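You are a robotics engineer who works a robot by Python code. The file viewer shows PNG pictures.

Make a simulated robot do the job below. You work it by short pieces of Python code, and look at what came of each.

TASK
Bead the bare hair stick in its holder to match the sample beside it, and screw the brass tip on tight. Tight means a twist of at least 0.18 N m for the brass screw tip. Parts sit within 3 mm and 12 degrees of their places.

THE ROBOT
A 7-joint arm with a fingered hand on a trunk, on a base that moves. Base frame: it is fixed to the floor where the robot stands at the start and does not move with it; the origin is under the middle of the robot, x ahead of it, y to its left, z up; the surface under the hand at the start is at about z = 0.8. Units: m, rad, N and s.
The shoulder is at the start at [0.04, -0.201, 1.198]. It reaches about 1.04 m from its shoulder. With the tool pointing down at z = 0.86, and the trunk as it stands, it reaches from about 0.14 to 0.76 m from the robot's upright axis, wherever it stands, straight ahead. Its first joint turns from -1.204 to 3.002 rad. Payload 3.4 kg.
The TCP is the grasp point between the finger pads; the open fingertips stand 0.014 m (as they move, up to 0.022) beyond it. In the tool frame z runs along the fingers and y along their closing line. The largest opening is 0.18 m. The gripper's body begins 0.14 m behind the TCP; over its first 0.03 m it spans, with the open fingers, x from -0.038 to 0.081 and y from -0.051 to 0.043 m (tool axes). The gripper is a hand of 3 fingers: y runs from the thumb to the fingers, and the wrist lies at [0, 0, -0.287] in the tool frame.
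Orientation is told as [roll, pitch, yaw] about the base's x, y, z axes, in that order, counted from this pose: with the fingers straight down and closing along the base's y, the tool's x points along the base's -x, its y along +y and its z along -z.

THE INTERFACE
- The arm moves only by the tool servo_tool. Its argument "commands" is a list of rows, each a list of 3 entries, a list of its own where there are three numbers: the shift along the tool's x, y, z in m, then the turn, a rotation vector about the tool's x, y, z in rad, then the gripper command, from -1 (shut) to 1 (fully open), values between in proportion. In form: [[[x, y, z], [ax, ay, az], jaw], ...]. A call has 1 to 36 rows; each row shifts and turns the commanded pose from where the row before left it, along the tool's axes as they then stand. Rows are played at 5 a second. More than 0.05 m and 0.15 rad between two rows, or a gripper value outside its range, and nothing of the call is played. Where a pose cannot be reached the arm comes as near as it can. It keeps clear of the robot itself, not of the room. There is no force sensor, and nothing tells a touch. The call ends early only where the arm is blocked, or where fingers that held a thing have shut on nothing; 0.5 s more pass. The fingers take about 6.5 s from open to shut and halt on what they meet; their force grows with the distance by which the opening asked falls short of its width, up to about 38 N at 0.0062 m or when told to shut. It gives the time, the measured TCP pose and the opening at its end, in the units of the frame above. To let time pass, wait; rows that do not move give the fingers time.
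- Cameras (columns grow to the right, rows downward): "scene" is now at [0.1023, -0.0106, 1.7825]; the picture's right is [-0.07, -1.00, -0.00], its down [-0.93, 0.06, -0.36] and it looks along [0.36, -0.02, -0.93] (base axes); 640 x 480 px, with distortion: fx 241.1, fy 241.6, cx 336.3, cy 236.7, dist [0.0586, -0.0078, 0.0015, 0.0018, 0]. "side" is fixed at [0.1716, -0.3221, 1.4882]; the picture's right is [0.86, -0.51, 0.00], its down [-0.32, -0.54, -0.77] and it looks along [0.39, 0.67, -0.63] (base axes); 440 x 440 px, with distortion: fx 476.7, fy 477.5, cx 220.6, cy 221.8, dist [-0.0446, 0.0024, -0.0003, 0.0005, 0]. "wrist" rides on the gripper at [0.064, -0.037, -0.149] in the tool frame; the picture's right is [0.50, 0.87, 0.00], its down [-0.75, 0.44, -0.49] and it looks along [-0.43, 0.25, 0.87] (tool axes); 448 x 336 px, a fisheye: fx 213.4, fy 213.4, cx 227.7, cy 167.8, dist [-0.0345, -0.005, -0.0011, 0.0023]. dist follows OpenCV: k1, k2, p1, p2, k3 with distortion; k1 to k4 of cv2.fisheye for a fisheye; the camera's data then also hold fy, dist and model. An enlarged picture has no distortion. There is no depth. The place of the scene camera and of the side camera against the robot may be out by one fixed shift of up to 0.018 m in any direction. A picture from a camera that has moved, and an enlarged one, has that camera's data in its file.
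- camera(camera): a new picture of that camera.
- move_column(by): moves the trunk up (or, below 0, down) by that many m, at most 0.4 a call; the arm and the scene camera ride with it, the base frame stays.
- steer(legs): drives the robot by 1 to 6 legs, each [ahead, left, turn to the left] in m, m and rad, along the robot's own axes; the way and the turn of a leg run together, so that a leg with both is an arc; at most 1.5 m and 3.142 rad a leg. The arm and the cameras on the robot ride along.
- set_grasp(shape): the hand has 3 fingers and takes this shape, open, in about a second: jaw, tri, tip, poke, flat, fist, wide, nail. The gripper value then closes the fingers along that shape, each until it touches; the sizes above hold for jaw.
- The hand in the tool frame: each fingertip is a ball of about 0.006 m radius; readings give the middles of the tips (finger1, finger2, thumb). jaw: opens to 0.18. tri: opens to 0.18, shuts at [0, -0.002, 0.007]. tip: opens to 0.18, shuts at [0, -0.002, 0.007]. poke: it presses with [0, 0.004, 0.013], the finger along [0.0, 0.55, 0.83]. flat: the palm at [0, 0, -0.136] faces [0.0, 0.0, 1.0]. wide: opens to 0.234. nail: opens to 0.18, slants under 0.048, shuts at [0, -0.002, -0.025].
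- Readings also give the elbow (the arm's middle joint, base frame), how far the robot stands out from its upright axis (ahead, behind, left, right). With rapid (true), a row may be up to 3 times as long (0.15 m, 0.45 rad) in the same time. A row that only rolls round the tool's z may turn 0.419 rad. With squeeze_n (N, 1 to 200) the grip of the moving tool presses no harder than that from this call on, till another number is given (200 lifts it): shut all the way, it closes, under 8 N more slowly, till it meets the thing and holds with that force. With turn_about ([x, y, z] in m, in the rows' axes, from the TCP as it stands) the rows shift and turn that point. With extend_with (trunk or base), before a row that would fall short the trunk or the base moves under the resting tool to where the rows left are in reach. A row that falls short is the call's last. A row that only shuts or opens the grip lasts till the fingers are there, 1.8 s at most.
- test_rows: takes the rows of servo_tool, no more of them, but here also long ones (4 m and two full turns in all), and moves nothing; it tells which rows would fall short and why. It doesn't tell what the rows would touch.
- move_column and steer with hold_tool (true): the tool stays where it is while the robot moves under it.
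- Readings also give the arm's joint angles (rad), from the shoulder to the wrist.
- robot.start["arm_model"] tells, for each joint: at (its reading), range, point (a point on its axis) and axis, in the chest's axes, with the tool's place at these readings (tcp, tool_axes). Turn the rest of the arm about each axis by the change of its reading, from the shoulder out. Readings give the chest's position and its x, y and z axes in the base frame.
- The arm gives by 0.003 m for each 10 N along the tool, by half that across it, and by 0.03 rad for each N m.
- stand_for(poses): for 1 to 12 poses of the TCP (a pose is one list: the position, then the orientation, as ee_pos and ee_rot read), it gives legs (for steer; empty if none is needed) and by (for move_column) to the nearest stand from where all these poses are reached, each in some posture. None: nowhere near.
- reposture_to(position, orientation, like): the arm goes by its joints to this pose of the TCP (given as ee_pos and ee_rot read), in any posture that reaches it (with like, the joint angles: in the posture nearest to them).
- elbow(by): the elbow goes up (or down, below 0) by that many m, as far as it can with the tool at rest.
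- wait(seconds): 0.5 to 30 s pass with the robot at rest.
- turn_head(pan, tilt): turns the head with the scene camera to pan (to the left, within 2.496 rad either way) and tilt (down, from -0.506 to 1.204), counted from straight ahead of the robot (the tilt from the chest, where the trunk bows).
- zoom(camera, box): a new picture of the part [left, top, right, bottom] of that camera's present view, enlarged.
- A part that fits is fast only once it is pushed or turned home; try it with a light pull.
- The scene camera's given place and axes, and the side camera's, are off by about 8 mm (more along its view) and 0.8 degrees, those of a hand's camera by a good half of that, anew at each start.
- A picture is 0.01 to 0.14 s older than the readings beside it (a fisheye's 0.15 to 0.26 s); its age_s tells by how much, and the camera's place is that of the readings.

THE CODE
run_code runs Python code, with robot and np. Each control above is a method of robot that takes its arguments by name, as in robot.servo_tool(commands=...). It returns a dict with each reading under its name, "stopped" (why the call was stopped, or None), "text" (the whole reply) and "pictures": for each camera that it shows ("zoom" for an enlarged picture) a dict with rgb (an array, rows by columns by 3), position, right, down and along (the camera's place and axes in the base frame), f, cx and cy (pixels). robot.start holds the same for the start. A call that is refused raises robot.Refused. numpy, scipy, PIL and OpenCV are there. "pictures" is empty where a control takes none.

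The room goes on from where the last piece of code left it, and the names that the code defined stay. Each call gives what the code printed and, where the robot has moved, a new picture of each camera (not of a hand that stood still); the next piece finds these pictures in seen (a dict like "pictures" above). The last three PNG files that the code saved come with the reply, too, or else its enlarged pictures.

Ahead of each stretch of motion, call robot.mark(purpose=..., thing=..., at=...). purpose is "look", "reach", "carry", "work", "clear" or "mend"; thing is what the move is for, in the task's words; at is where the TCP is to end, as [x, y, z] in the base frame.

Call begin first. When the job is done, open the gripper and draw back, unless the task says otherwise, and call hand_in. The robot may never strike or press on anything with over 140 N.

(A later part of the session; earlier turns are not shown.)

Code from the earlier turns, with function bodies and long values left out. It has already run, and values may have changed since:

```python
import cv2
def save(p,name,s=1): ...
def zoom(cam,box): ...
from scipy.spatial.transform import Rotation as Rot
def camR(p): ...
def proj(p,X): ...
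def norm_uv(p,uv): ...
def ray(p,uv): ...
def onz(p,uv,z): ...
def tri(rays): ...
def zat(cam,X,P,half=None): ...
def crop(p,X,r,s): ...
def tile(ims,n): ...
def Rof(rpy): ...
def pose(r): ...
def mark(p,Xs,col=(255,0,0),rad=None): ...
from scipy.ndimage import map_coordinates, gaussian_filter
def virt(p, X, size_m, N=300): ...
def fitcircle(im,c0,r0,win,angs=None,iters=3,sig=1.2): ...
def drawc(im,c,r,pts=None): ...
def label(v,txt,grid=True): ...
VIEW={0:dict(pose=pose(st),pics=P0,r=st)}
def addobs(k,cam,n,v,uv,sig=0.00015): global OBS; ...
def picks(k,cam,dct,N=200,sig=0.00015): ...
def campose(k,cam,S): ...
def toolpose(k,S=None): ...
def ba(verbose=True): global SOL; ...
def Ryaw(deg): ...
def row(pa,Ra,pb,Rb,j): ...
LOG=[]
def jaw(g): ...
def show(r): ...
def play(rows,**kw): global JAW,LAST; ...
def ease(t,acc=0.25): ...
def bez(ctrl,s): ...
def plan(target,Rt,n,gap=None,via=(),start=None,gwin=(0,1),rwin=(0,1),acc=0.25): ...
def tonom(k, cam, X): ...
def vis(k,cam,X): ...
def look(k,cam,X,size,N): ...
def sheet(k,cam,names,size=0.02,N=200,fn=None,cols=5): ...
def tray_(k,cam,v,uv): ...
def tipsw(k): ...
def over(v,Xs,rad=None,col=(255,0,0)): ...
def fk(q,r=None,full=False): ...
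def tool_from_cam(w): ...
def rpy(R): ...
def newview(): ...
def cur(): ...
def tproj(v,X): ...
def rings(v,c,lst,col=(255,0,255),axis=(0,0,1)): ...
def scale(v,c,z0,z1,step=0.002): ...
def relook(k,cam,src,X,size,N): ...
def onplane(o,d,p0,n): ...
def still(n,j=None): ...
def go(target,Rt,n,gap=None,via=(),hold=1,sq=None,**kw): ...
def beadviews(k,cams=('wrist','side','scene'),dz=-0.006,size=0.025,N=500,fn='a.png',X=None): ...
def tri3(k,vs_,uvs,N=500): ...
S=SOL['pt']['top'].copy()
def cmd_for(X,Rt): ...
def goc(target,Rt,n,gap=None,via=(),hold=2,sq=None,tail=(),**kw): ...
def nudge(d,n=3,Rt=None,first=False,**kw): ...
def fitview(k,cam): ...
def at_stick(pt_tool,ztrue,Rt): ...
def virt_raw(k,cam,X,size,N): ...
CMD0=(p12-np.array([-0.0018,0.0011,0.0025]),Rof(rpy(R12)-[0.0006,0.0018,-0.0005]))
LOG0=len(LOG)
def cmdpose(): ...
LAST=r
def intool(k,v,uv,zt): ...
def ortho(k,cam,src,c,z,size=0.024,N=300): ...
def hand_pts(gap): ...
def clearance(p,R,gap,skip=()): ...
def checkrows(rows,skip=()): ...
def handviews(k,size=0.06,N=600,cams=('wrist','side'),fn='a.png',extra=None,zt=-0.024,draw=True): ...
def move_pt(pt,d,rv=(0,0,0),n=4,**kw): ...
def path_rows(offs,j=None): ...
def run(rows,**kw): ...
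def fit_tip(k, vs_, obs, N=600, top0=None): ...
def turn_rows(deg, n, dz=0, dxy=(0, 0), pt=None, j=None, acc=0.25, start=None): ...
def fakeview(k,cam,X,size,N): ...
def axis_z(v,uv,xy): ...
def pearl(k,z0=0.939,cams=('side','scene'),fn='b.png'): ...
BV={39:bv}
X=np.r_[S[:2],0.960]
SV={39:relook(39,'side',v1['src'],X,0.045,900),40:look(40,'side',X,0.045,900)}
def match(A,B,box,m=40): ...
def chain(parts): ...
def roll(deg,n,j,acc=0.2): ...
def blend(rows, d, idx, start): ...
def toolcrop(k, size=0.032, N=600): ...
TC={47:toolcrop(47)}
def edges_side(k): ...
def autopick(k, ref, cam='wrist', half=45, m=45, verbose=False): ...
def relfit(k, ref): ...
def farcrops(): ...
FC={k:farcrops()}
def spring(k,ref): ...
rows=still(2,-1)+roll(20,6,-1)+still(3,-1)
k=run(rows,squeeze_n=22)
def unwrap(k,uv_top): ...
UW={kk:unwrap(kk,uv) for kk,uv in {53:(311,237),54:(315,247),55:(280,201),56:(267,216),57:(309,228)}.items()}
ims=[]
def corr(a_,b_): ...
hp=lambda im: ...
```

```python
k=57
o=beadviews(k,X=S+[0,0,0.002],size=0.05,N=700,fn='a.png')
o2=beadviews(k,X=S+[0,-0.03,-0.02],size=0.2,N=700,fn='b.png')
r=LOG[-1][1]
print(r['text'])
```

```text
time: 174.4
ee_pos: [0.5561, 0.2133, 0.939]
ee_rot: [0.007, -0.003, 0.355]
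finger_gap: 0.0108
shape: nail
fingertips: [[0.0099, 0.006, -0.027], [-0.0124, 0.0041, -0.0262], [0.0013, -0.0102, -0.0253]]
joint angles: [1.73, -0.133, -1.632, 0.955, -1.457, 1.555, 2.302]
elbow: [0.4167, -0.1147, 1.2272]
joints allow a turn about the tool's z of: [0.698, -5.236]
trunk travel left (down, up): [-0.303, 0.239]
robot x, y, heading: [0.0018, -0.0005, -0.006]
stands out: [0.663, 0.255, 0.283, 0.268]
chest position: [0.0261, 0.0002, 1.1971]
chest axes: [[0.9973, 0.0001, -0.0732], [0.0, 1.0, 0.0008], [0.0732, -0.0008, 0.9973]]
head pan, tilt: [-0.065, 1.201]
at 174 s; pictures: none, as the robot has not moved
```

View /workdir/runs/start0/a.png

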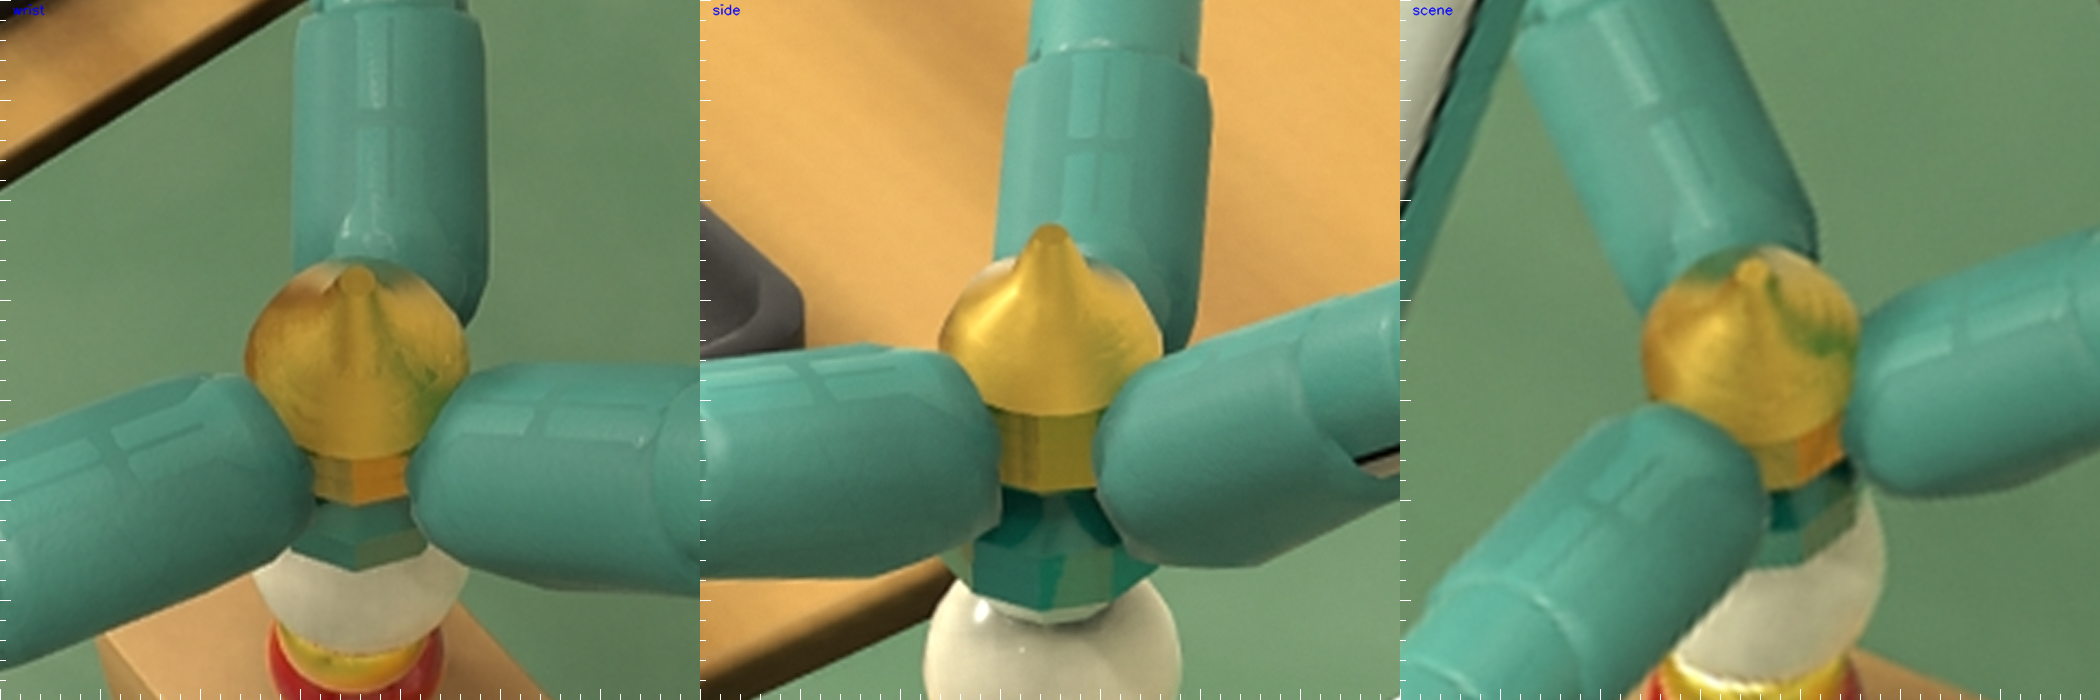

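View /workdir/runs/start0/b.png

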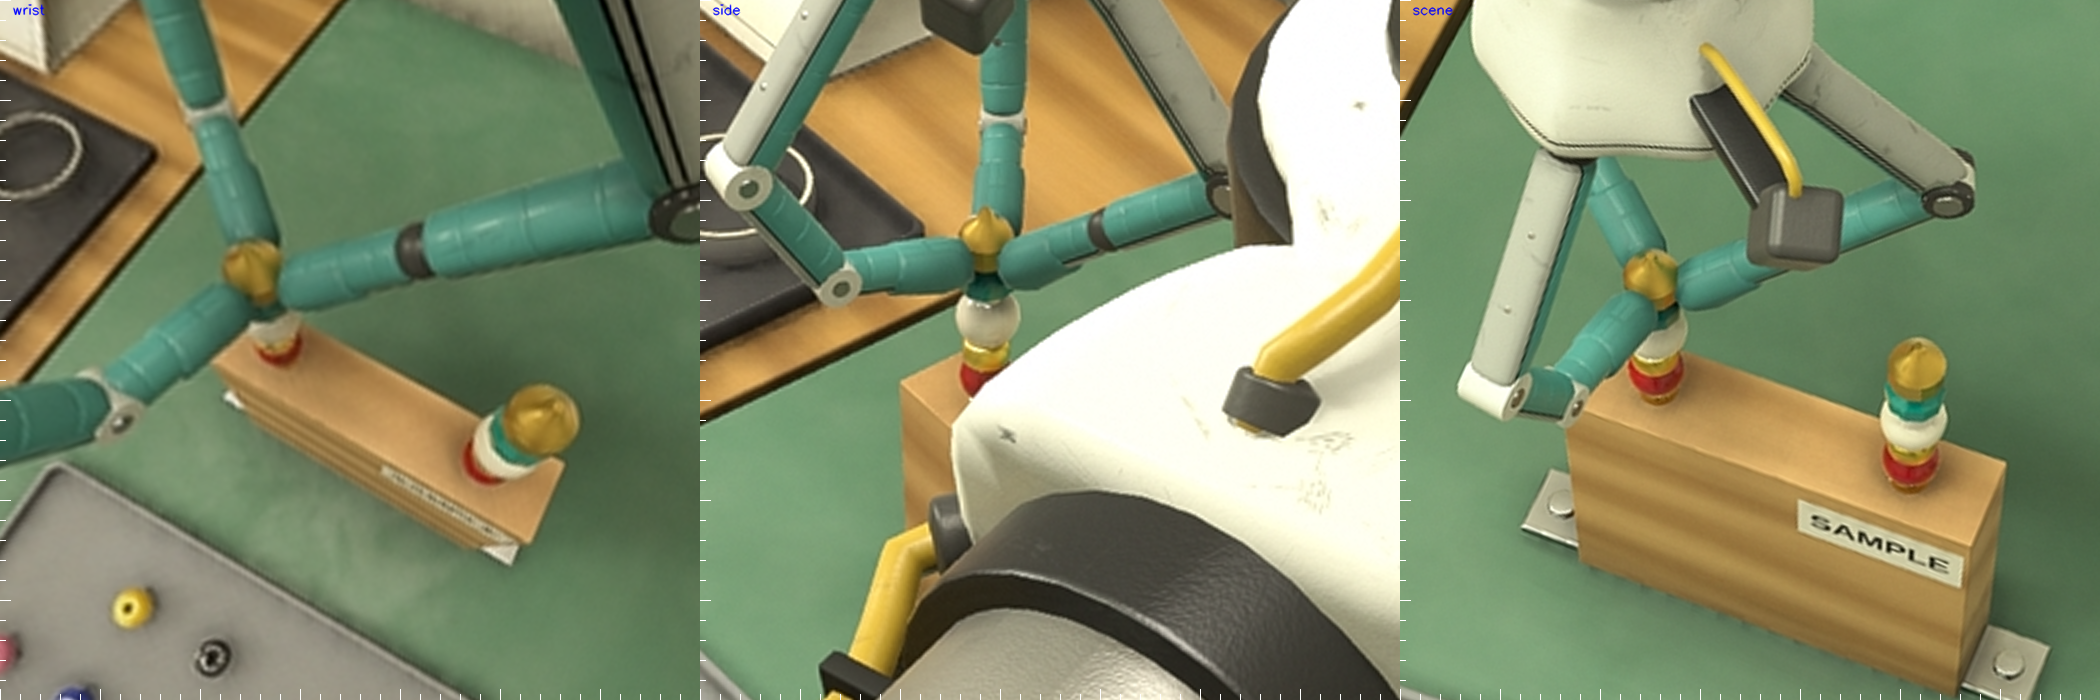

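```python
import os
p,R=CMD0
def fang(ft):
    ft=np.array(ft); a=np.degrees(np.arctan2(ft[:,1],ft[:,0]))-np.array([30,150,-90]); return a, np.linalg.norm(ft[:,:2],axis=1)*1000
for i,(rows,r) in enumerate(LOG[LOG0:]):
    for d,w,j in rows:
        p=p+R@np.array(d); R=R@Rot.from_rotvec(w).as_matrix()
    if i>=len(LOG)-LOG0-20:
        e=np.array(r['ee_rot'])-rpy(R); e=(e+np.pi)%(2*np.pi)-np.pi
        a,rr=fang(r['fingertips'])
        kk=[k for k in VIEW if VIEW[k]['r'].get('time')==r['time']]
        print(kk,r['time'],len(rows),'yaw',round(np.degrees(rpy(R)[2])%360),'z',round(p[2],4),'dpos',((np.array(r['ee_pos'])-p)*1000).round(1),'drot',(e*1000).round(0),'jaw',round(rows[-1][2],2),'gap',r['finger_gap'],'ang',a.round(1),round(a.mean(),1),'r',rr.round(1),'z',(np.array(r['fingertips'])[:,2]*1000).round(1))
print(sorted(SV),sorted(BV),sorted(FC),sorted(TC))
```

```text
[38] 118.8 21 yaw 313 z 0.9393 dpos [-0.3  0.5  4. ] drot [-5.  2. -1.] jaw -0.72 gap 0.0247 ang [-0.9 -0.8 -0.6] -0.8 r [19.1 20.5 18.9] z [-24.8 -24.1 -23.8]
[39] 122.7 16 yaw 152 z 0.938 dpos [-0.4  0.1  4. ] drot [-0. -1. -1.] jaw -1 gap 0.0127 ang [-3.2 -4.2  1.5] -2.0 r [12.4 11.7 11.5] z [-26.5 -25.  -25.1]
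[40] 125.2 12 yaw 32 z 0.9368 dpos [0.2 0.3 4.4] drot [-2.  0.  2.] jaw -1 gap 0.0127 ang [ 2.2 -4.2  1.5] -0.2 r [10.9 11.7 11.5] z [-26.4 -25.  -25.1]
[41] 126.8 7 yaw 347 z 0.9368 dpos [-0.1  0.5  4.3] drot [-4.  1.  5.] jaw -1 gap 0.0127 ang [2.  3.4 1.5] 2.3 r [12.8 12.1 11.5] z [-26.  -25.9 -25.1]
[42] 127.9 1 yaw 347 z 0.9368 dpos [0.2 0.6 4.4] drot [-4.  1.  5.] jaw -0.72 gap 0.0247 ang [-0.3  0.7  0.3] 0.2 r [18.  18.6 18.3] z [-25.2 -25.1 -25.5]
[43] 133.2 20 yaw 300 z 0.9392 dpos [-1.1  0.3  2.3] drot [-3. -3. -1.] jaw -1 gap 0.0124 ang [-1.2  2.1  0. ] 0.3 r [12.7 13.  10.7] z [-25.8 -26.  -26.3]
[44] 138.2 24 yaw 347 z 0.9374 dpos [0.  0.9 4.3] drot [-1.  2.  1.] jaw -1 gap 0.0124 ang [-1.2  2.1  0. ] 0.3 r [12.7 13.  10.7] z [-25.8 -26.  -26.3]
[45] 143.7 22 yaw 315 z 0.9386 dpos [0.  1.8 3.6] drot [1. 2. 2.] jaw -0.72 gap 0.0237 ang [-2.   2.6 -1. ] -0.1 r [17.4 18.9 17.9] z [-24.8 -24.  -23.9]
[46] 147.8 16 yaw 152 z 0.9372 dpos [-0.3 -0.1  2.8] drot [4. 1. 2.] jaw -1 gap 0.0118 ang [-3.6 -0.6  3.2] -0.4 r [12.4 12.  10.7] z [-25.9 -25.8 -24.8]
[47] 149.8 9 yaw 127 z 0.9372 dpos [ 0.2 -0.4  2.3] drot [1. 3. 2.] jaw -1 gap 0.0113 ang [-1.4  2.3 -3.3] -0.8 r [11.3 11.2 10.5] z [-26.6 -25.3 -27. ]
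[48] 151.2 7 yaw 107 z 0.9372 dpos [-0.2 -0.2  2.5] drot [3. 4. 0.] jaw -1 gap 0.0114 ang [-1.4 -0.2 -3.3] -1.6 r [11.3 11.9 10.5] z [-26.6 -26.8 -27. ]
[49] 152.9 8 yaw 82 z 0.9372 dpos [ 0.1 -0.2  2.6] drot [ 2. -2.  1.] jaw -1 gap 0.0114 ang [-1.4 -0.2 -3.3] -1.6 r [11.3 11.9 10.5] z [-26.6 -26.8 -27. ]
[50] 155.0 10 yaw 32 z 0.9371 dpos [ 0.1 -0.1  2.6] drot [ 4. -1.  7.] jaw -1 gap 0.011 ang [-1.4 -0.2  0.6] -0.3 r [11.3 11.9 10.2] z [-26.6 -26.8 -26.2]
[51] 157.1 10 yaw 347 z 0.937 dpos [-0.8  1.   3.3] drot [-4.  3.  4.] jaw -1 gap 0.0111 ang [-1.4 -0.2  0.6] -0.3 r [11.3 11.9 10.2] z [-26.6 -26.8 -26.2]
[52] 158.3 1 yaw 347 z 0.937 dpos [-0.6  0.7  3.4] drot [-2.  5.  4.] jaw -0.72 gap 0.0259 ang [-1.9 -1.4 -1.8] -1.7 r [18.5 18.6 19.2] z [-24.8 -25.  -24.8]
[53] 163.8 20 yaw 295 z 0.9379 dpos [-1.3 -0.2  3.5] drot [-4.  3. -3.] jaw -1 gap 0.0122 ang [ 0.8 -5.6 -1.1] -1.9 r [12.7 11.7 10.9] z [-24.4 -25.8 -26.1]
[54] 165.8 9 yaw 250 z 0.9369 dpos [-1.7 -0.2  4.2] drot [-0.  1.  6.] jaw -1 gap 0.0116 ang [-2.  -5.6 -1.1] -2.9 r [12.1 11.7 10.9] z [-25.3 -25.8 -26.1]
[55] 168.9 14 yaw 145 z 0.9363 dpos [-0.2  0.8  4.5] drot [3. 3. 5.] jaw -1 gap 0.0117 ang [-0.9 -5.6 -1.1] -2.5 r [13.2 11.7 10.9] z [-25.8 -25.8 -26.1]
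[56] 172.0 14 yaw 40 z 0.9361 dpos [1.  0.2 2.6] drot [ 1.  3. -3.] jaw -1 gap 0.0118 ang [-11.3  -5.6  -1.1] -6.0 r [12.8 11.7 10.9] z [-26.1 -25.8 -26.1]
[57] 174.4 11 yaw 20 z 0.9361 dpos [-1.2 -0.1  2.9] drot [3. 2. 6.] jaw -1 gap 0.0108 ang [ 1.2 11.7  7.3] 6.7 r [11.6 13.1 10.3] z [-27.  -26.2 -25.3]
[39, 40, 41, 42, 45, 46, 47, 48, 49, 50, 51, 52, 54, 55, 56, 57] [39, 40, 41, 42, 43, 44, 45, 46, 47, 48, 49, 50, 51, 52, 53, 54, 55, 56, 57] [51, 52, 55, 56, 57] [47, 48, 49, 50, 51, 52, 53, 54, 55, 56, 57]
at 174 s; pictures: none, as the robot has not moved
```

```python
robot.mark(purpose="work",thing="brass screw tip",at=[0.5565,0.2137,0.939])
rows=roll(13,3,-1)+still(2,-1)
k=run(rows)
BV[k]=beadviews(k,X=S+[0,0,0.004],size=0.032,N=600)
SV[k]=look(k,'side',np.r_[S[:2],0.960],0.032,600); TC[k]=toolcrop(k); FC[k]=farcrops()
print(fang(LAST['fingertips']))
save(tile([label(BV[kk][c],f'{c} {kk}') for kk in (57,58) for c in ('wrist','side','scene')],3),'a.png')
print(SV[57]['rgb'].shape,SV[57]['f'],SV[58]['f'])
```

```text
t 175.5 stopped None pos [0.5561, 0.2137, 0.9392] rot [0.004, 0.0, 0.129] gap 0.0106
  tips [[0.0106, 0.0034, -0.0265], [-0.0098, 0.0061, -0.0253], [0.0013, -0.0102, -0.0253]] q [1.733, -0.138, -1.637, 0.951, -1.452, 1.555, 2.529] elbow [0.4161, -0.118, 1.229] chest [0.0264, 0.0001, 1.1971]
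view 58 tool [0.5551 0.2142 0.9391] [0.0021 0.0035 0.1283]
cmd [0.5573 0.2134 0.9361] [ 0.0046 -0.0036  0.1222]
(array([-12.2161,  -1.9002,   7.2632]), array([11.1319, 11.5434, 10.2825]))
(900, 900, 3) 17031.293269850376 15966.837440484727
at 176 s; pictures: scene, wrist, side, a.png
```

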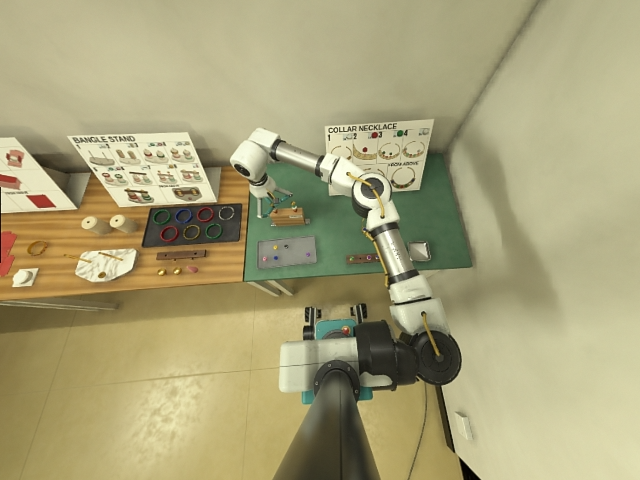

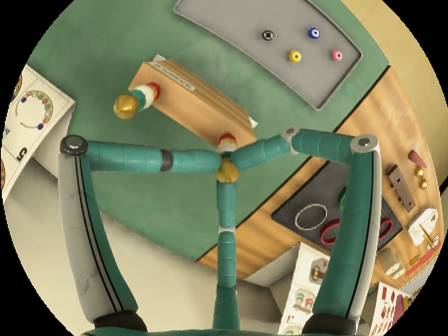

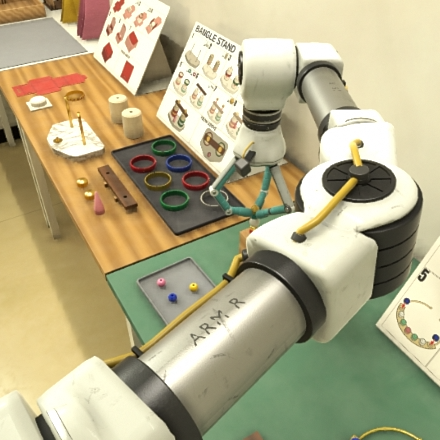

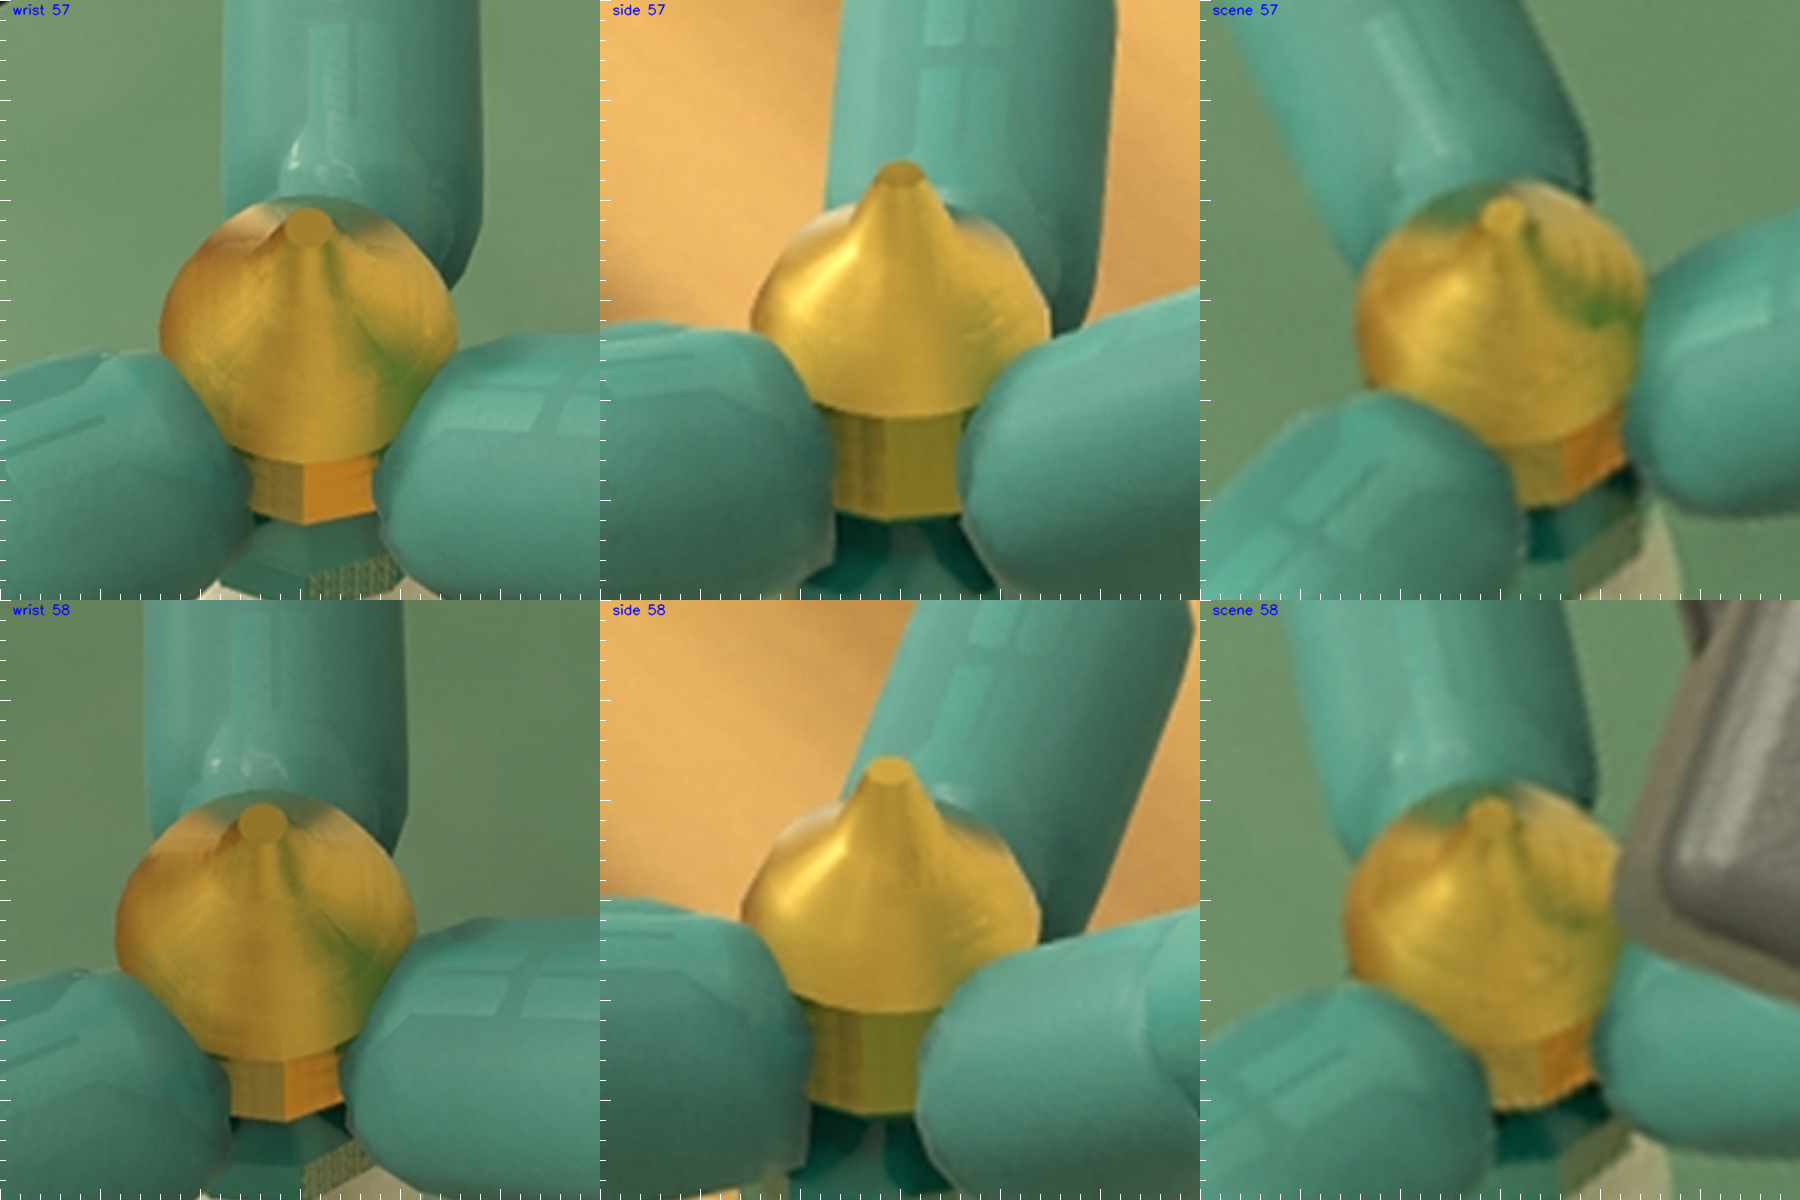

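```python
rows=roll(10,3,-1)+still(2,-1)
k=run(rows)
BV[k]=beadviews(k,X=S+[0,0,0.004],size=0.032,N=600)
SV[k]=look(k,'side',np.r_[S[:2],0.960],0.032,600); TC[k]=toolcrop(k); FC[k]=farcrops()
print(fang(LAST['fingertips']))
save(tile([label(BV[kk][c],f'{c} {kk}') for kk in (k-1,k) for c in ('wrist','side','scene')],3),'a.png')
save(tile([label(SV[kk],f'{kk}') for kk in (k-1,k)],2),'b.png')
```

```text
t 176.6 stopped None pos [0.5558, 0.2135, 0.9392] rot [0.008, 0.0, -0.046] gap 0.0104
  tips [[0.0111, 0.0045, -0.0263], [-0.0098, 0.0061, -0.0253], [0.0013, -0.0102, -0.0253]] q [1.735, -0.136, -1.639, 0.951, -1.447, 1.553, 2.702] elbow [0.4161, -0.118, 1.229] chest [0.0263, -0.0, 1.1971]
view 59 tool [0.5567 0.2144 0.9393] [ 0.006   0.0035 -0.0471]
cmd [0.5573 0.2134 0.9361] [ 0.0052 -0.0027 -0.0524]
(array([-7.9321, -1.9002,  7.2632]), array([11.9775, 11.5434, 10.2825]))
at 177 s; pictures: scene, wrist, side, a.png, b.png
```

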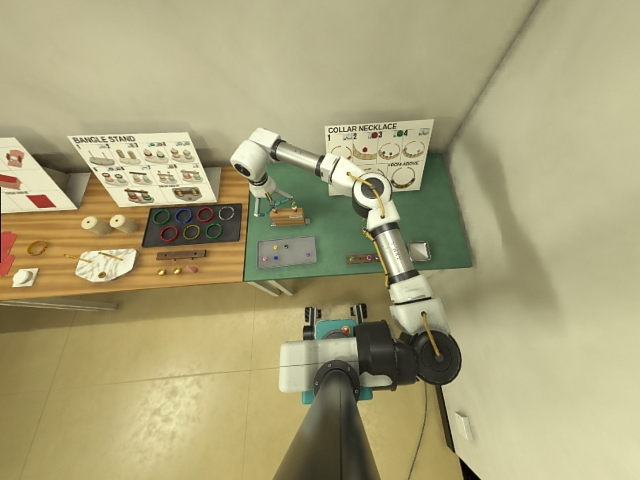

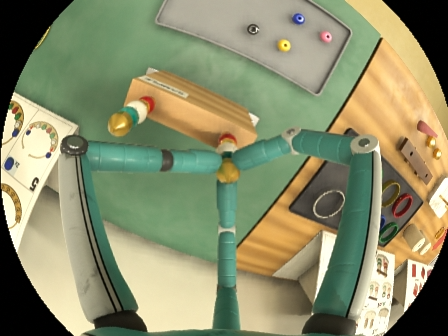

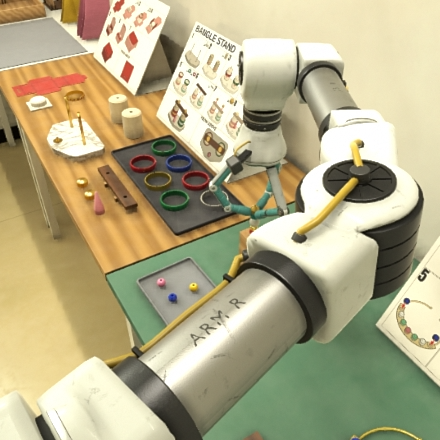

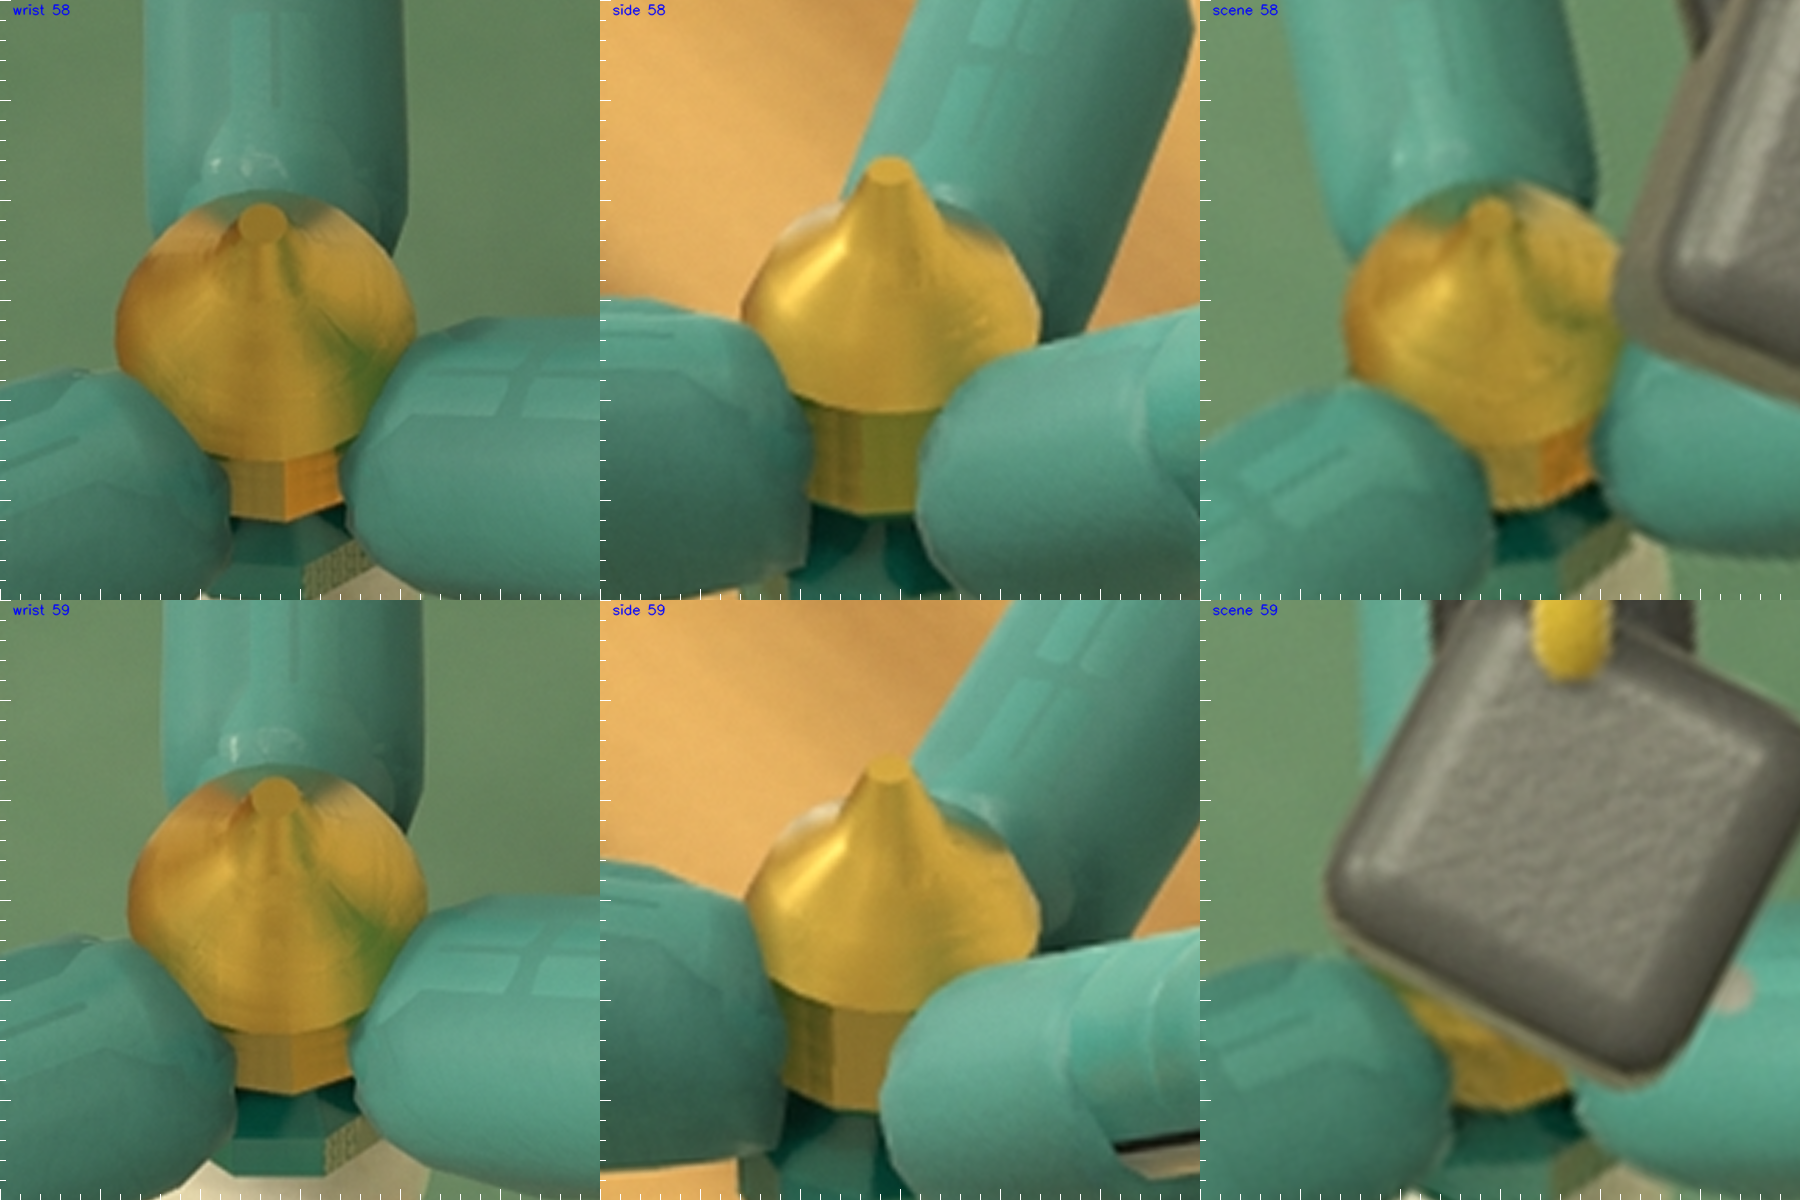

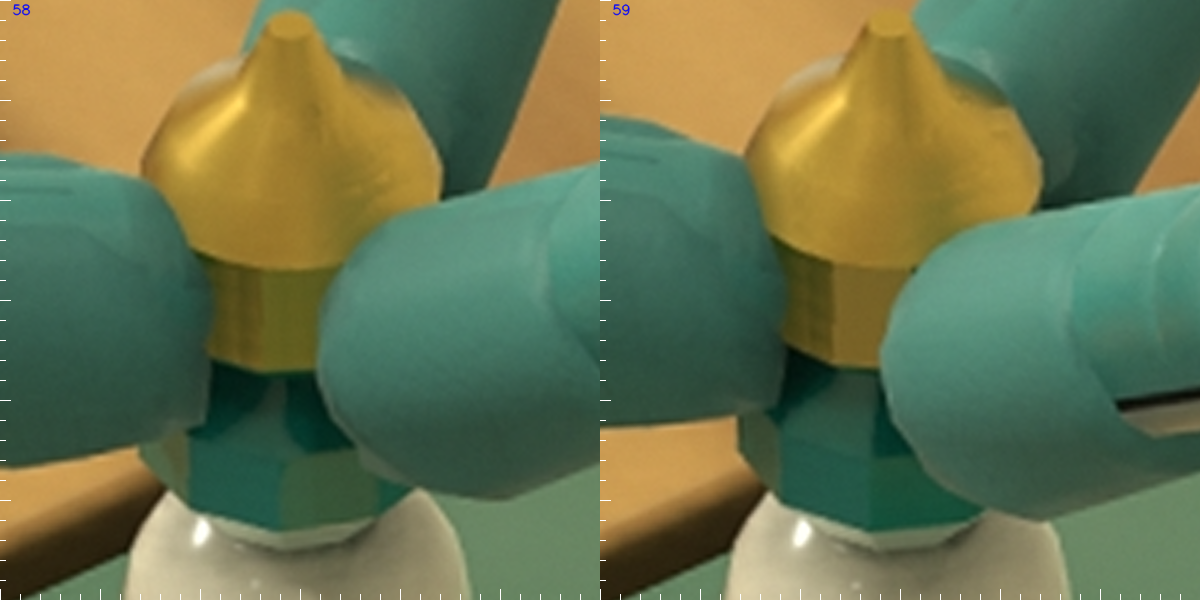

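```python
def rs(v,N=600): return cv2.resize(v['rgb'],(N,N),interpolation=cv2.INTER_AREA)
ims=[]
for kk in (46,50,51,54,55,56,57,58,59):
    im=rs(SV[kk]).copy(); cv2.putText(im,str(kk),(10,30),0,1,(0,0,255),2); ims.append(im); print(kk,SV[kk]['rgb'].shape,SV[kk]['f']/SV[kk]['rgb'].shape[0])
save(tile(ims,3),'a.png')
ims=[]
for kk in (53,54,55,56,57,58,59,51,50):
    im=rs(TC[kk]).copy(); cv2.putText(im,str(kk),(10,30),0,1,(0,0,255),2); ims.append(im)
save(tile(ims,3),'b.png')
```

```text
46 (900, 900, 3) 18.923659188722638
50 (900, 900, 3) 18.923659188722638
51 (900, 900, 3) 18.923659188722638
54 (900, 900, 3) 18.923659188722638
55 (900, 900, 3) 18.923659188722638
56 (900, 900, 3) 18.923659188722638
57 (900, 900, 3) 18.923659188722638
58 (600, 600, 3) 26.61139573414121
59 (600, 600, 3) 26.61139573414121
at 177 s; pictures: a.png, b.png
```

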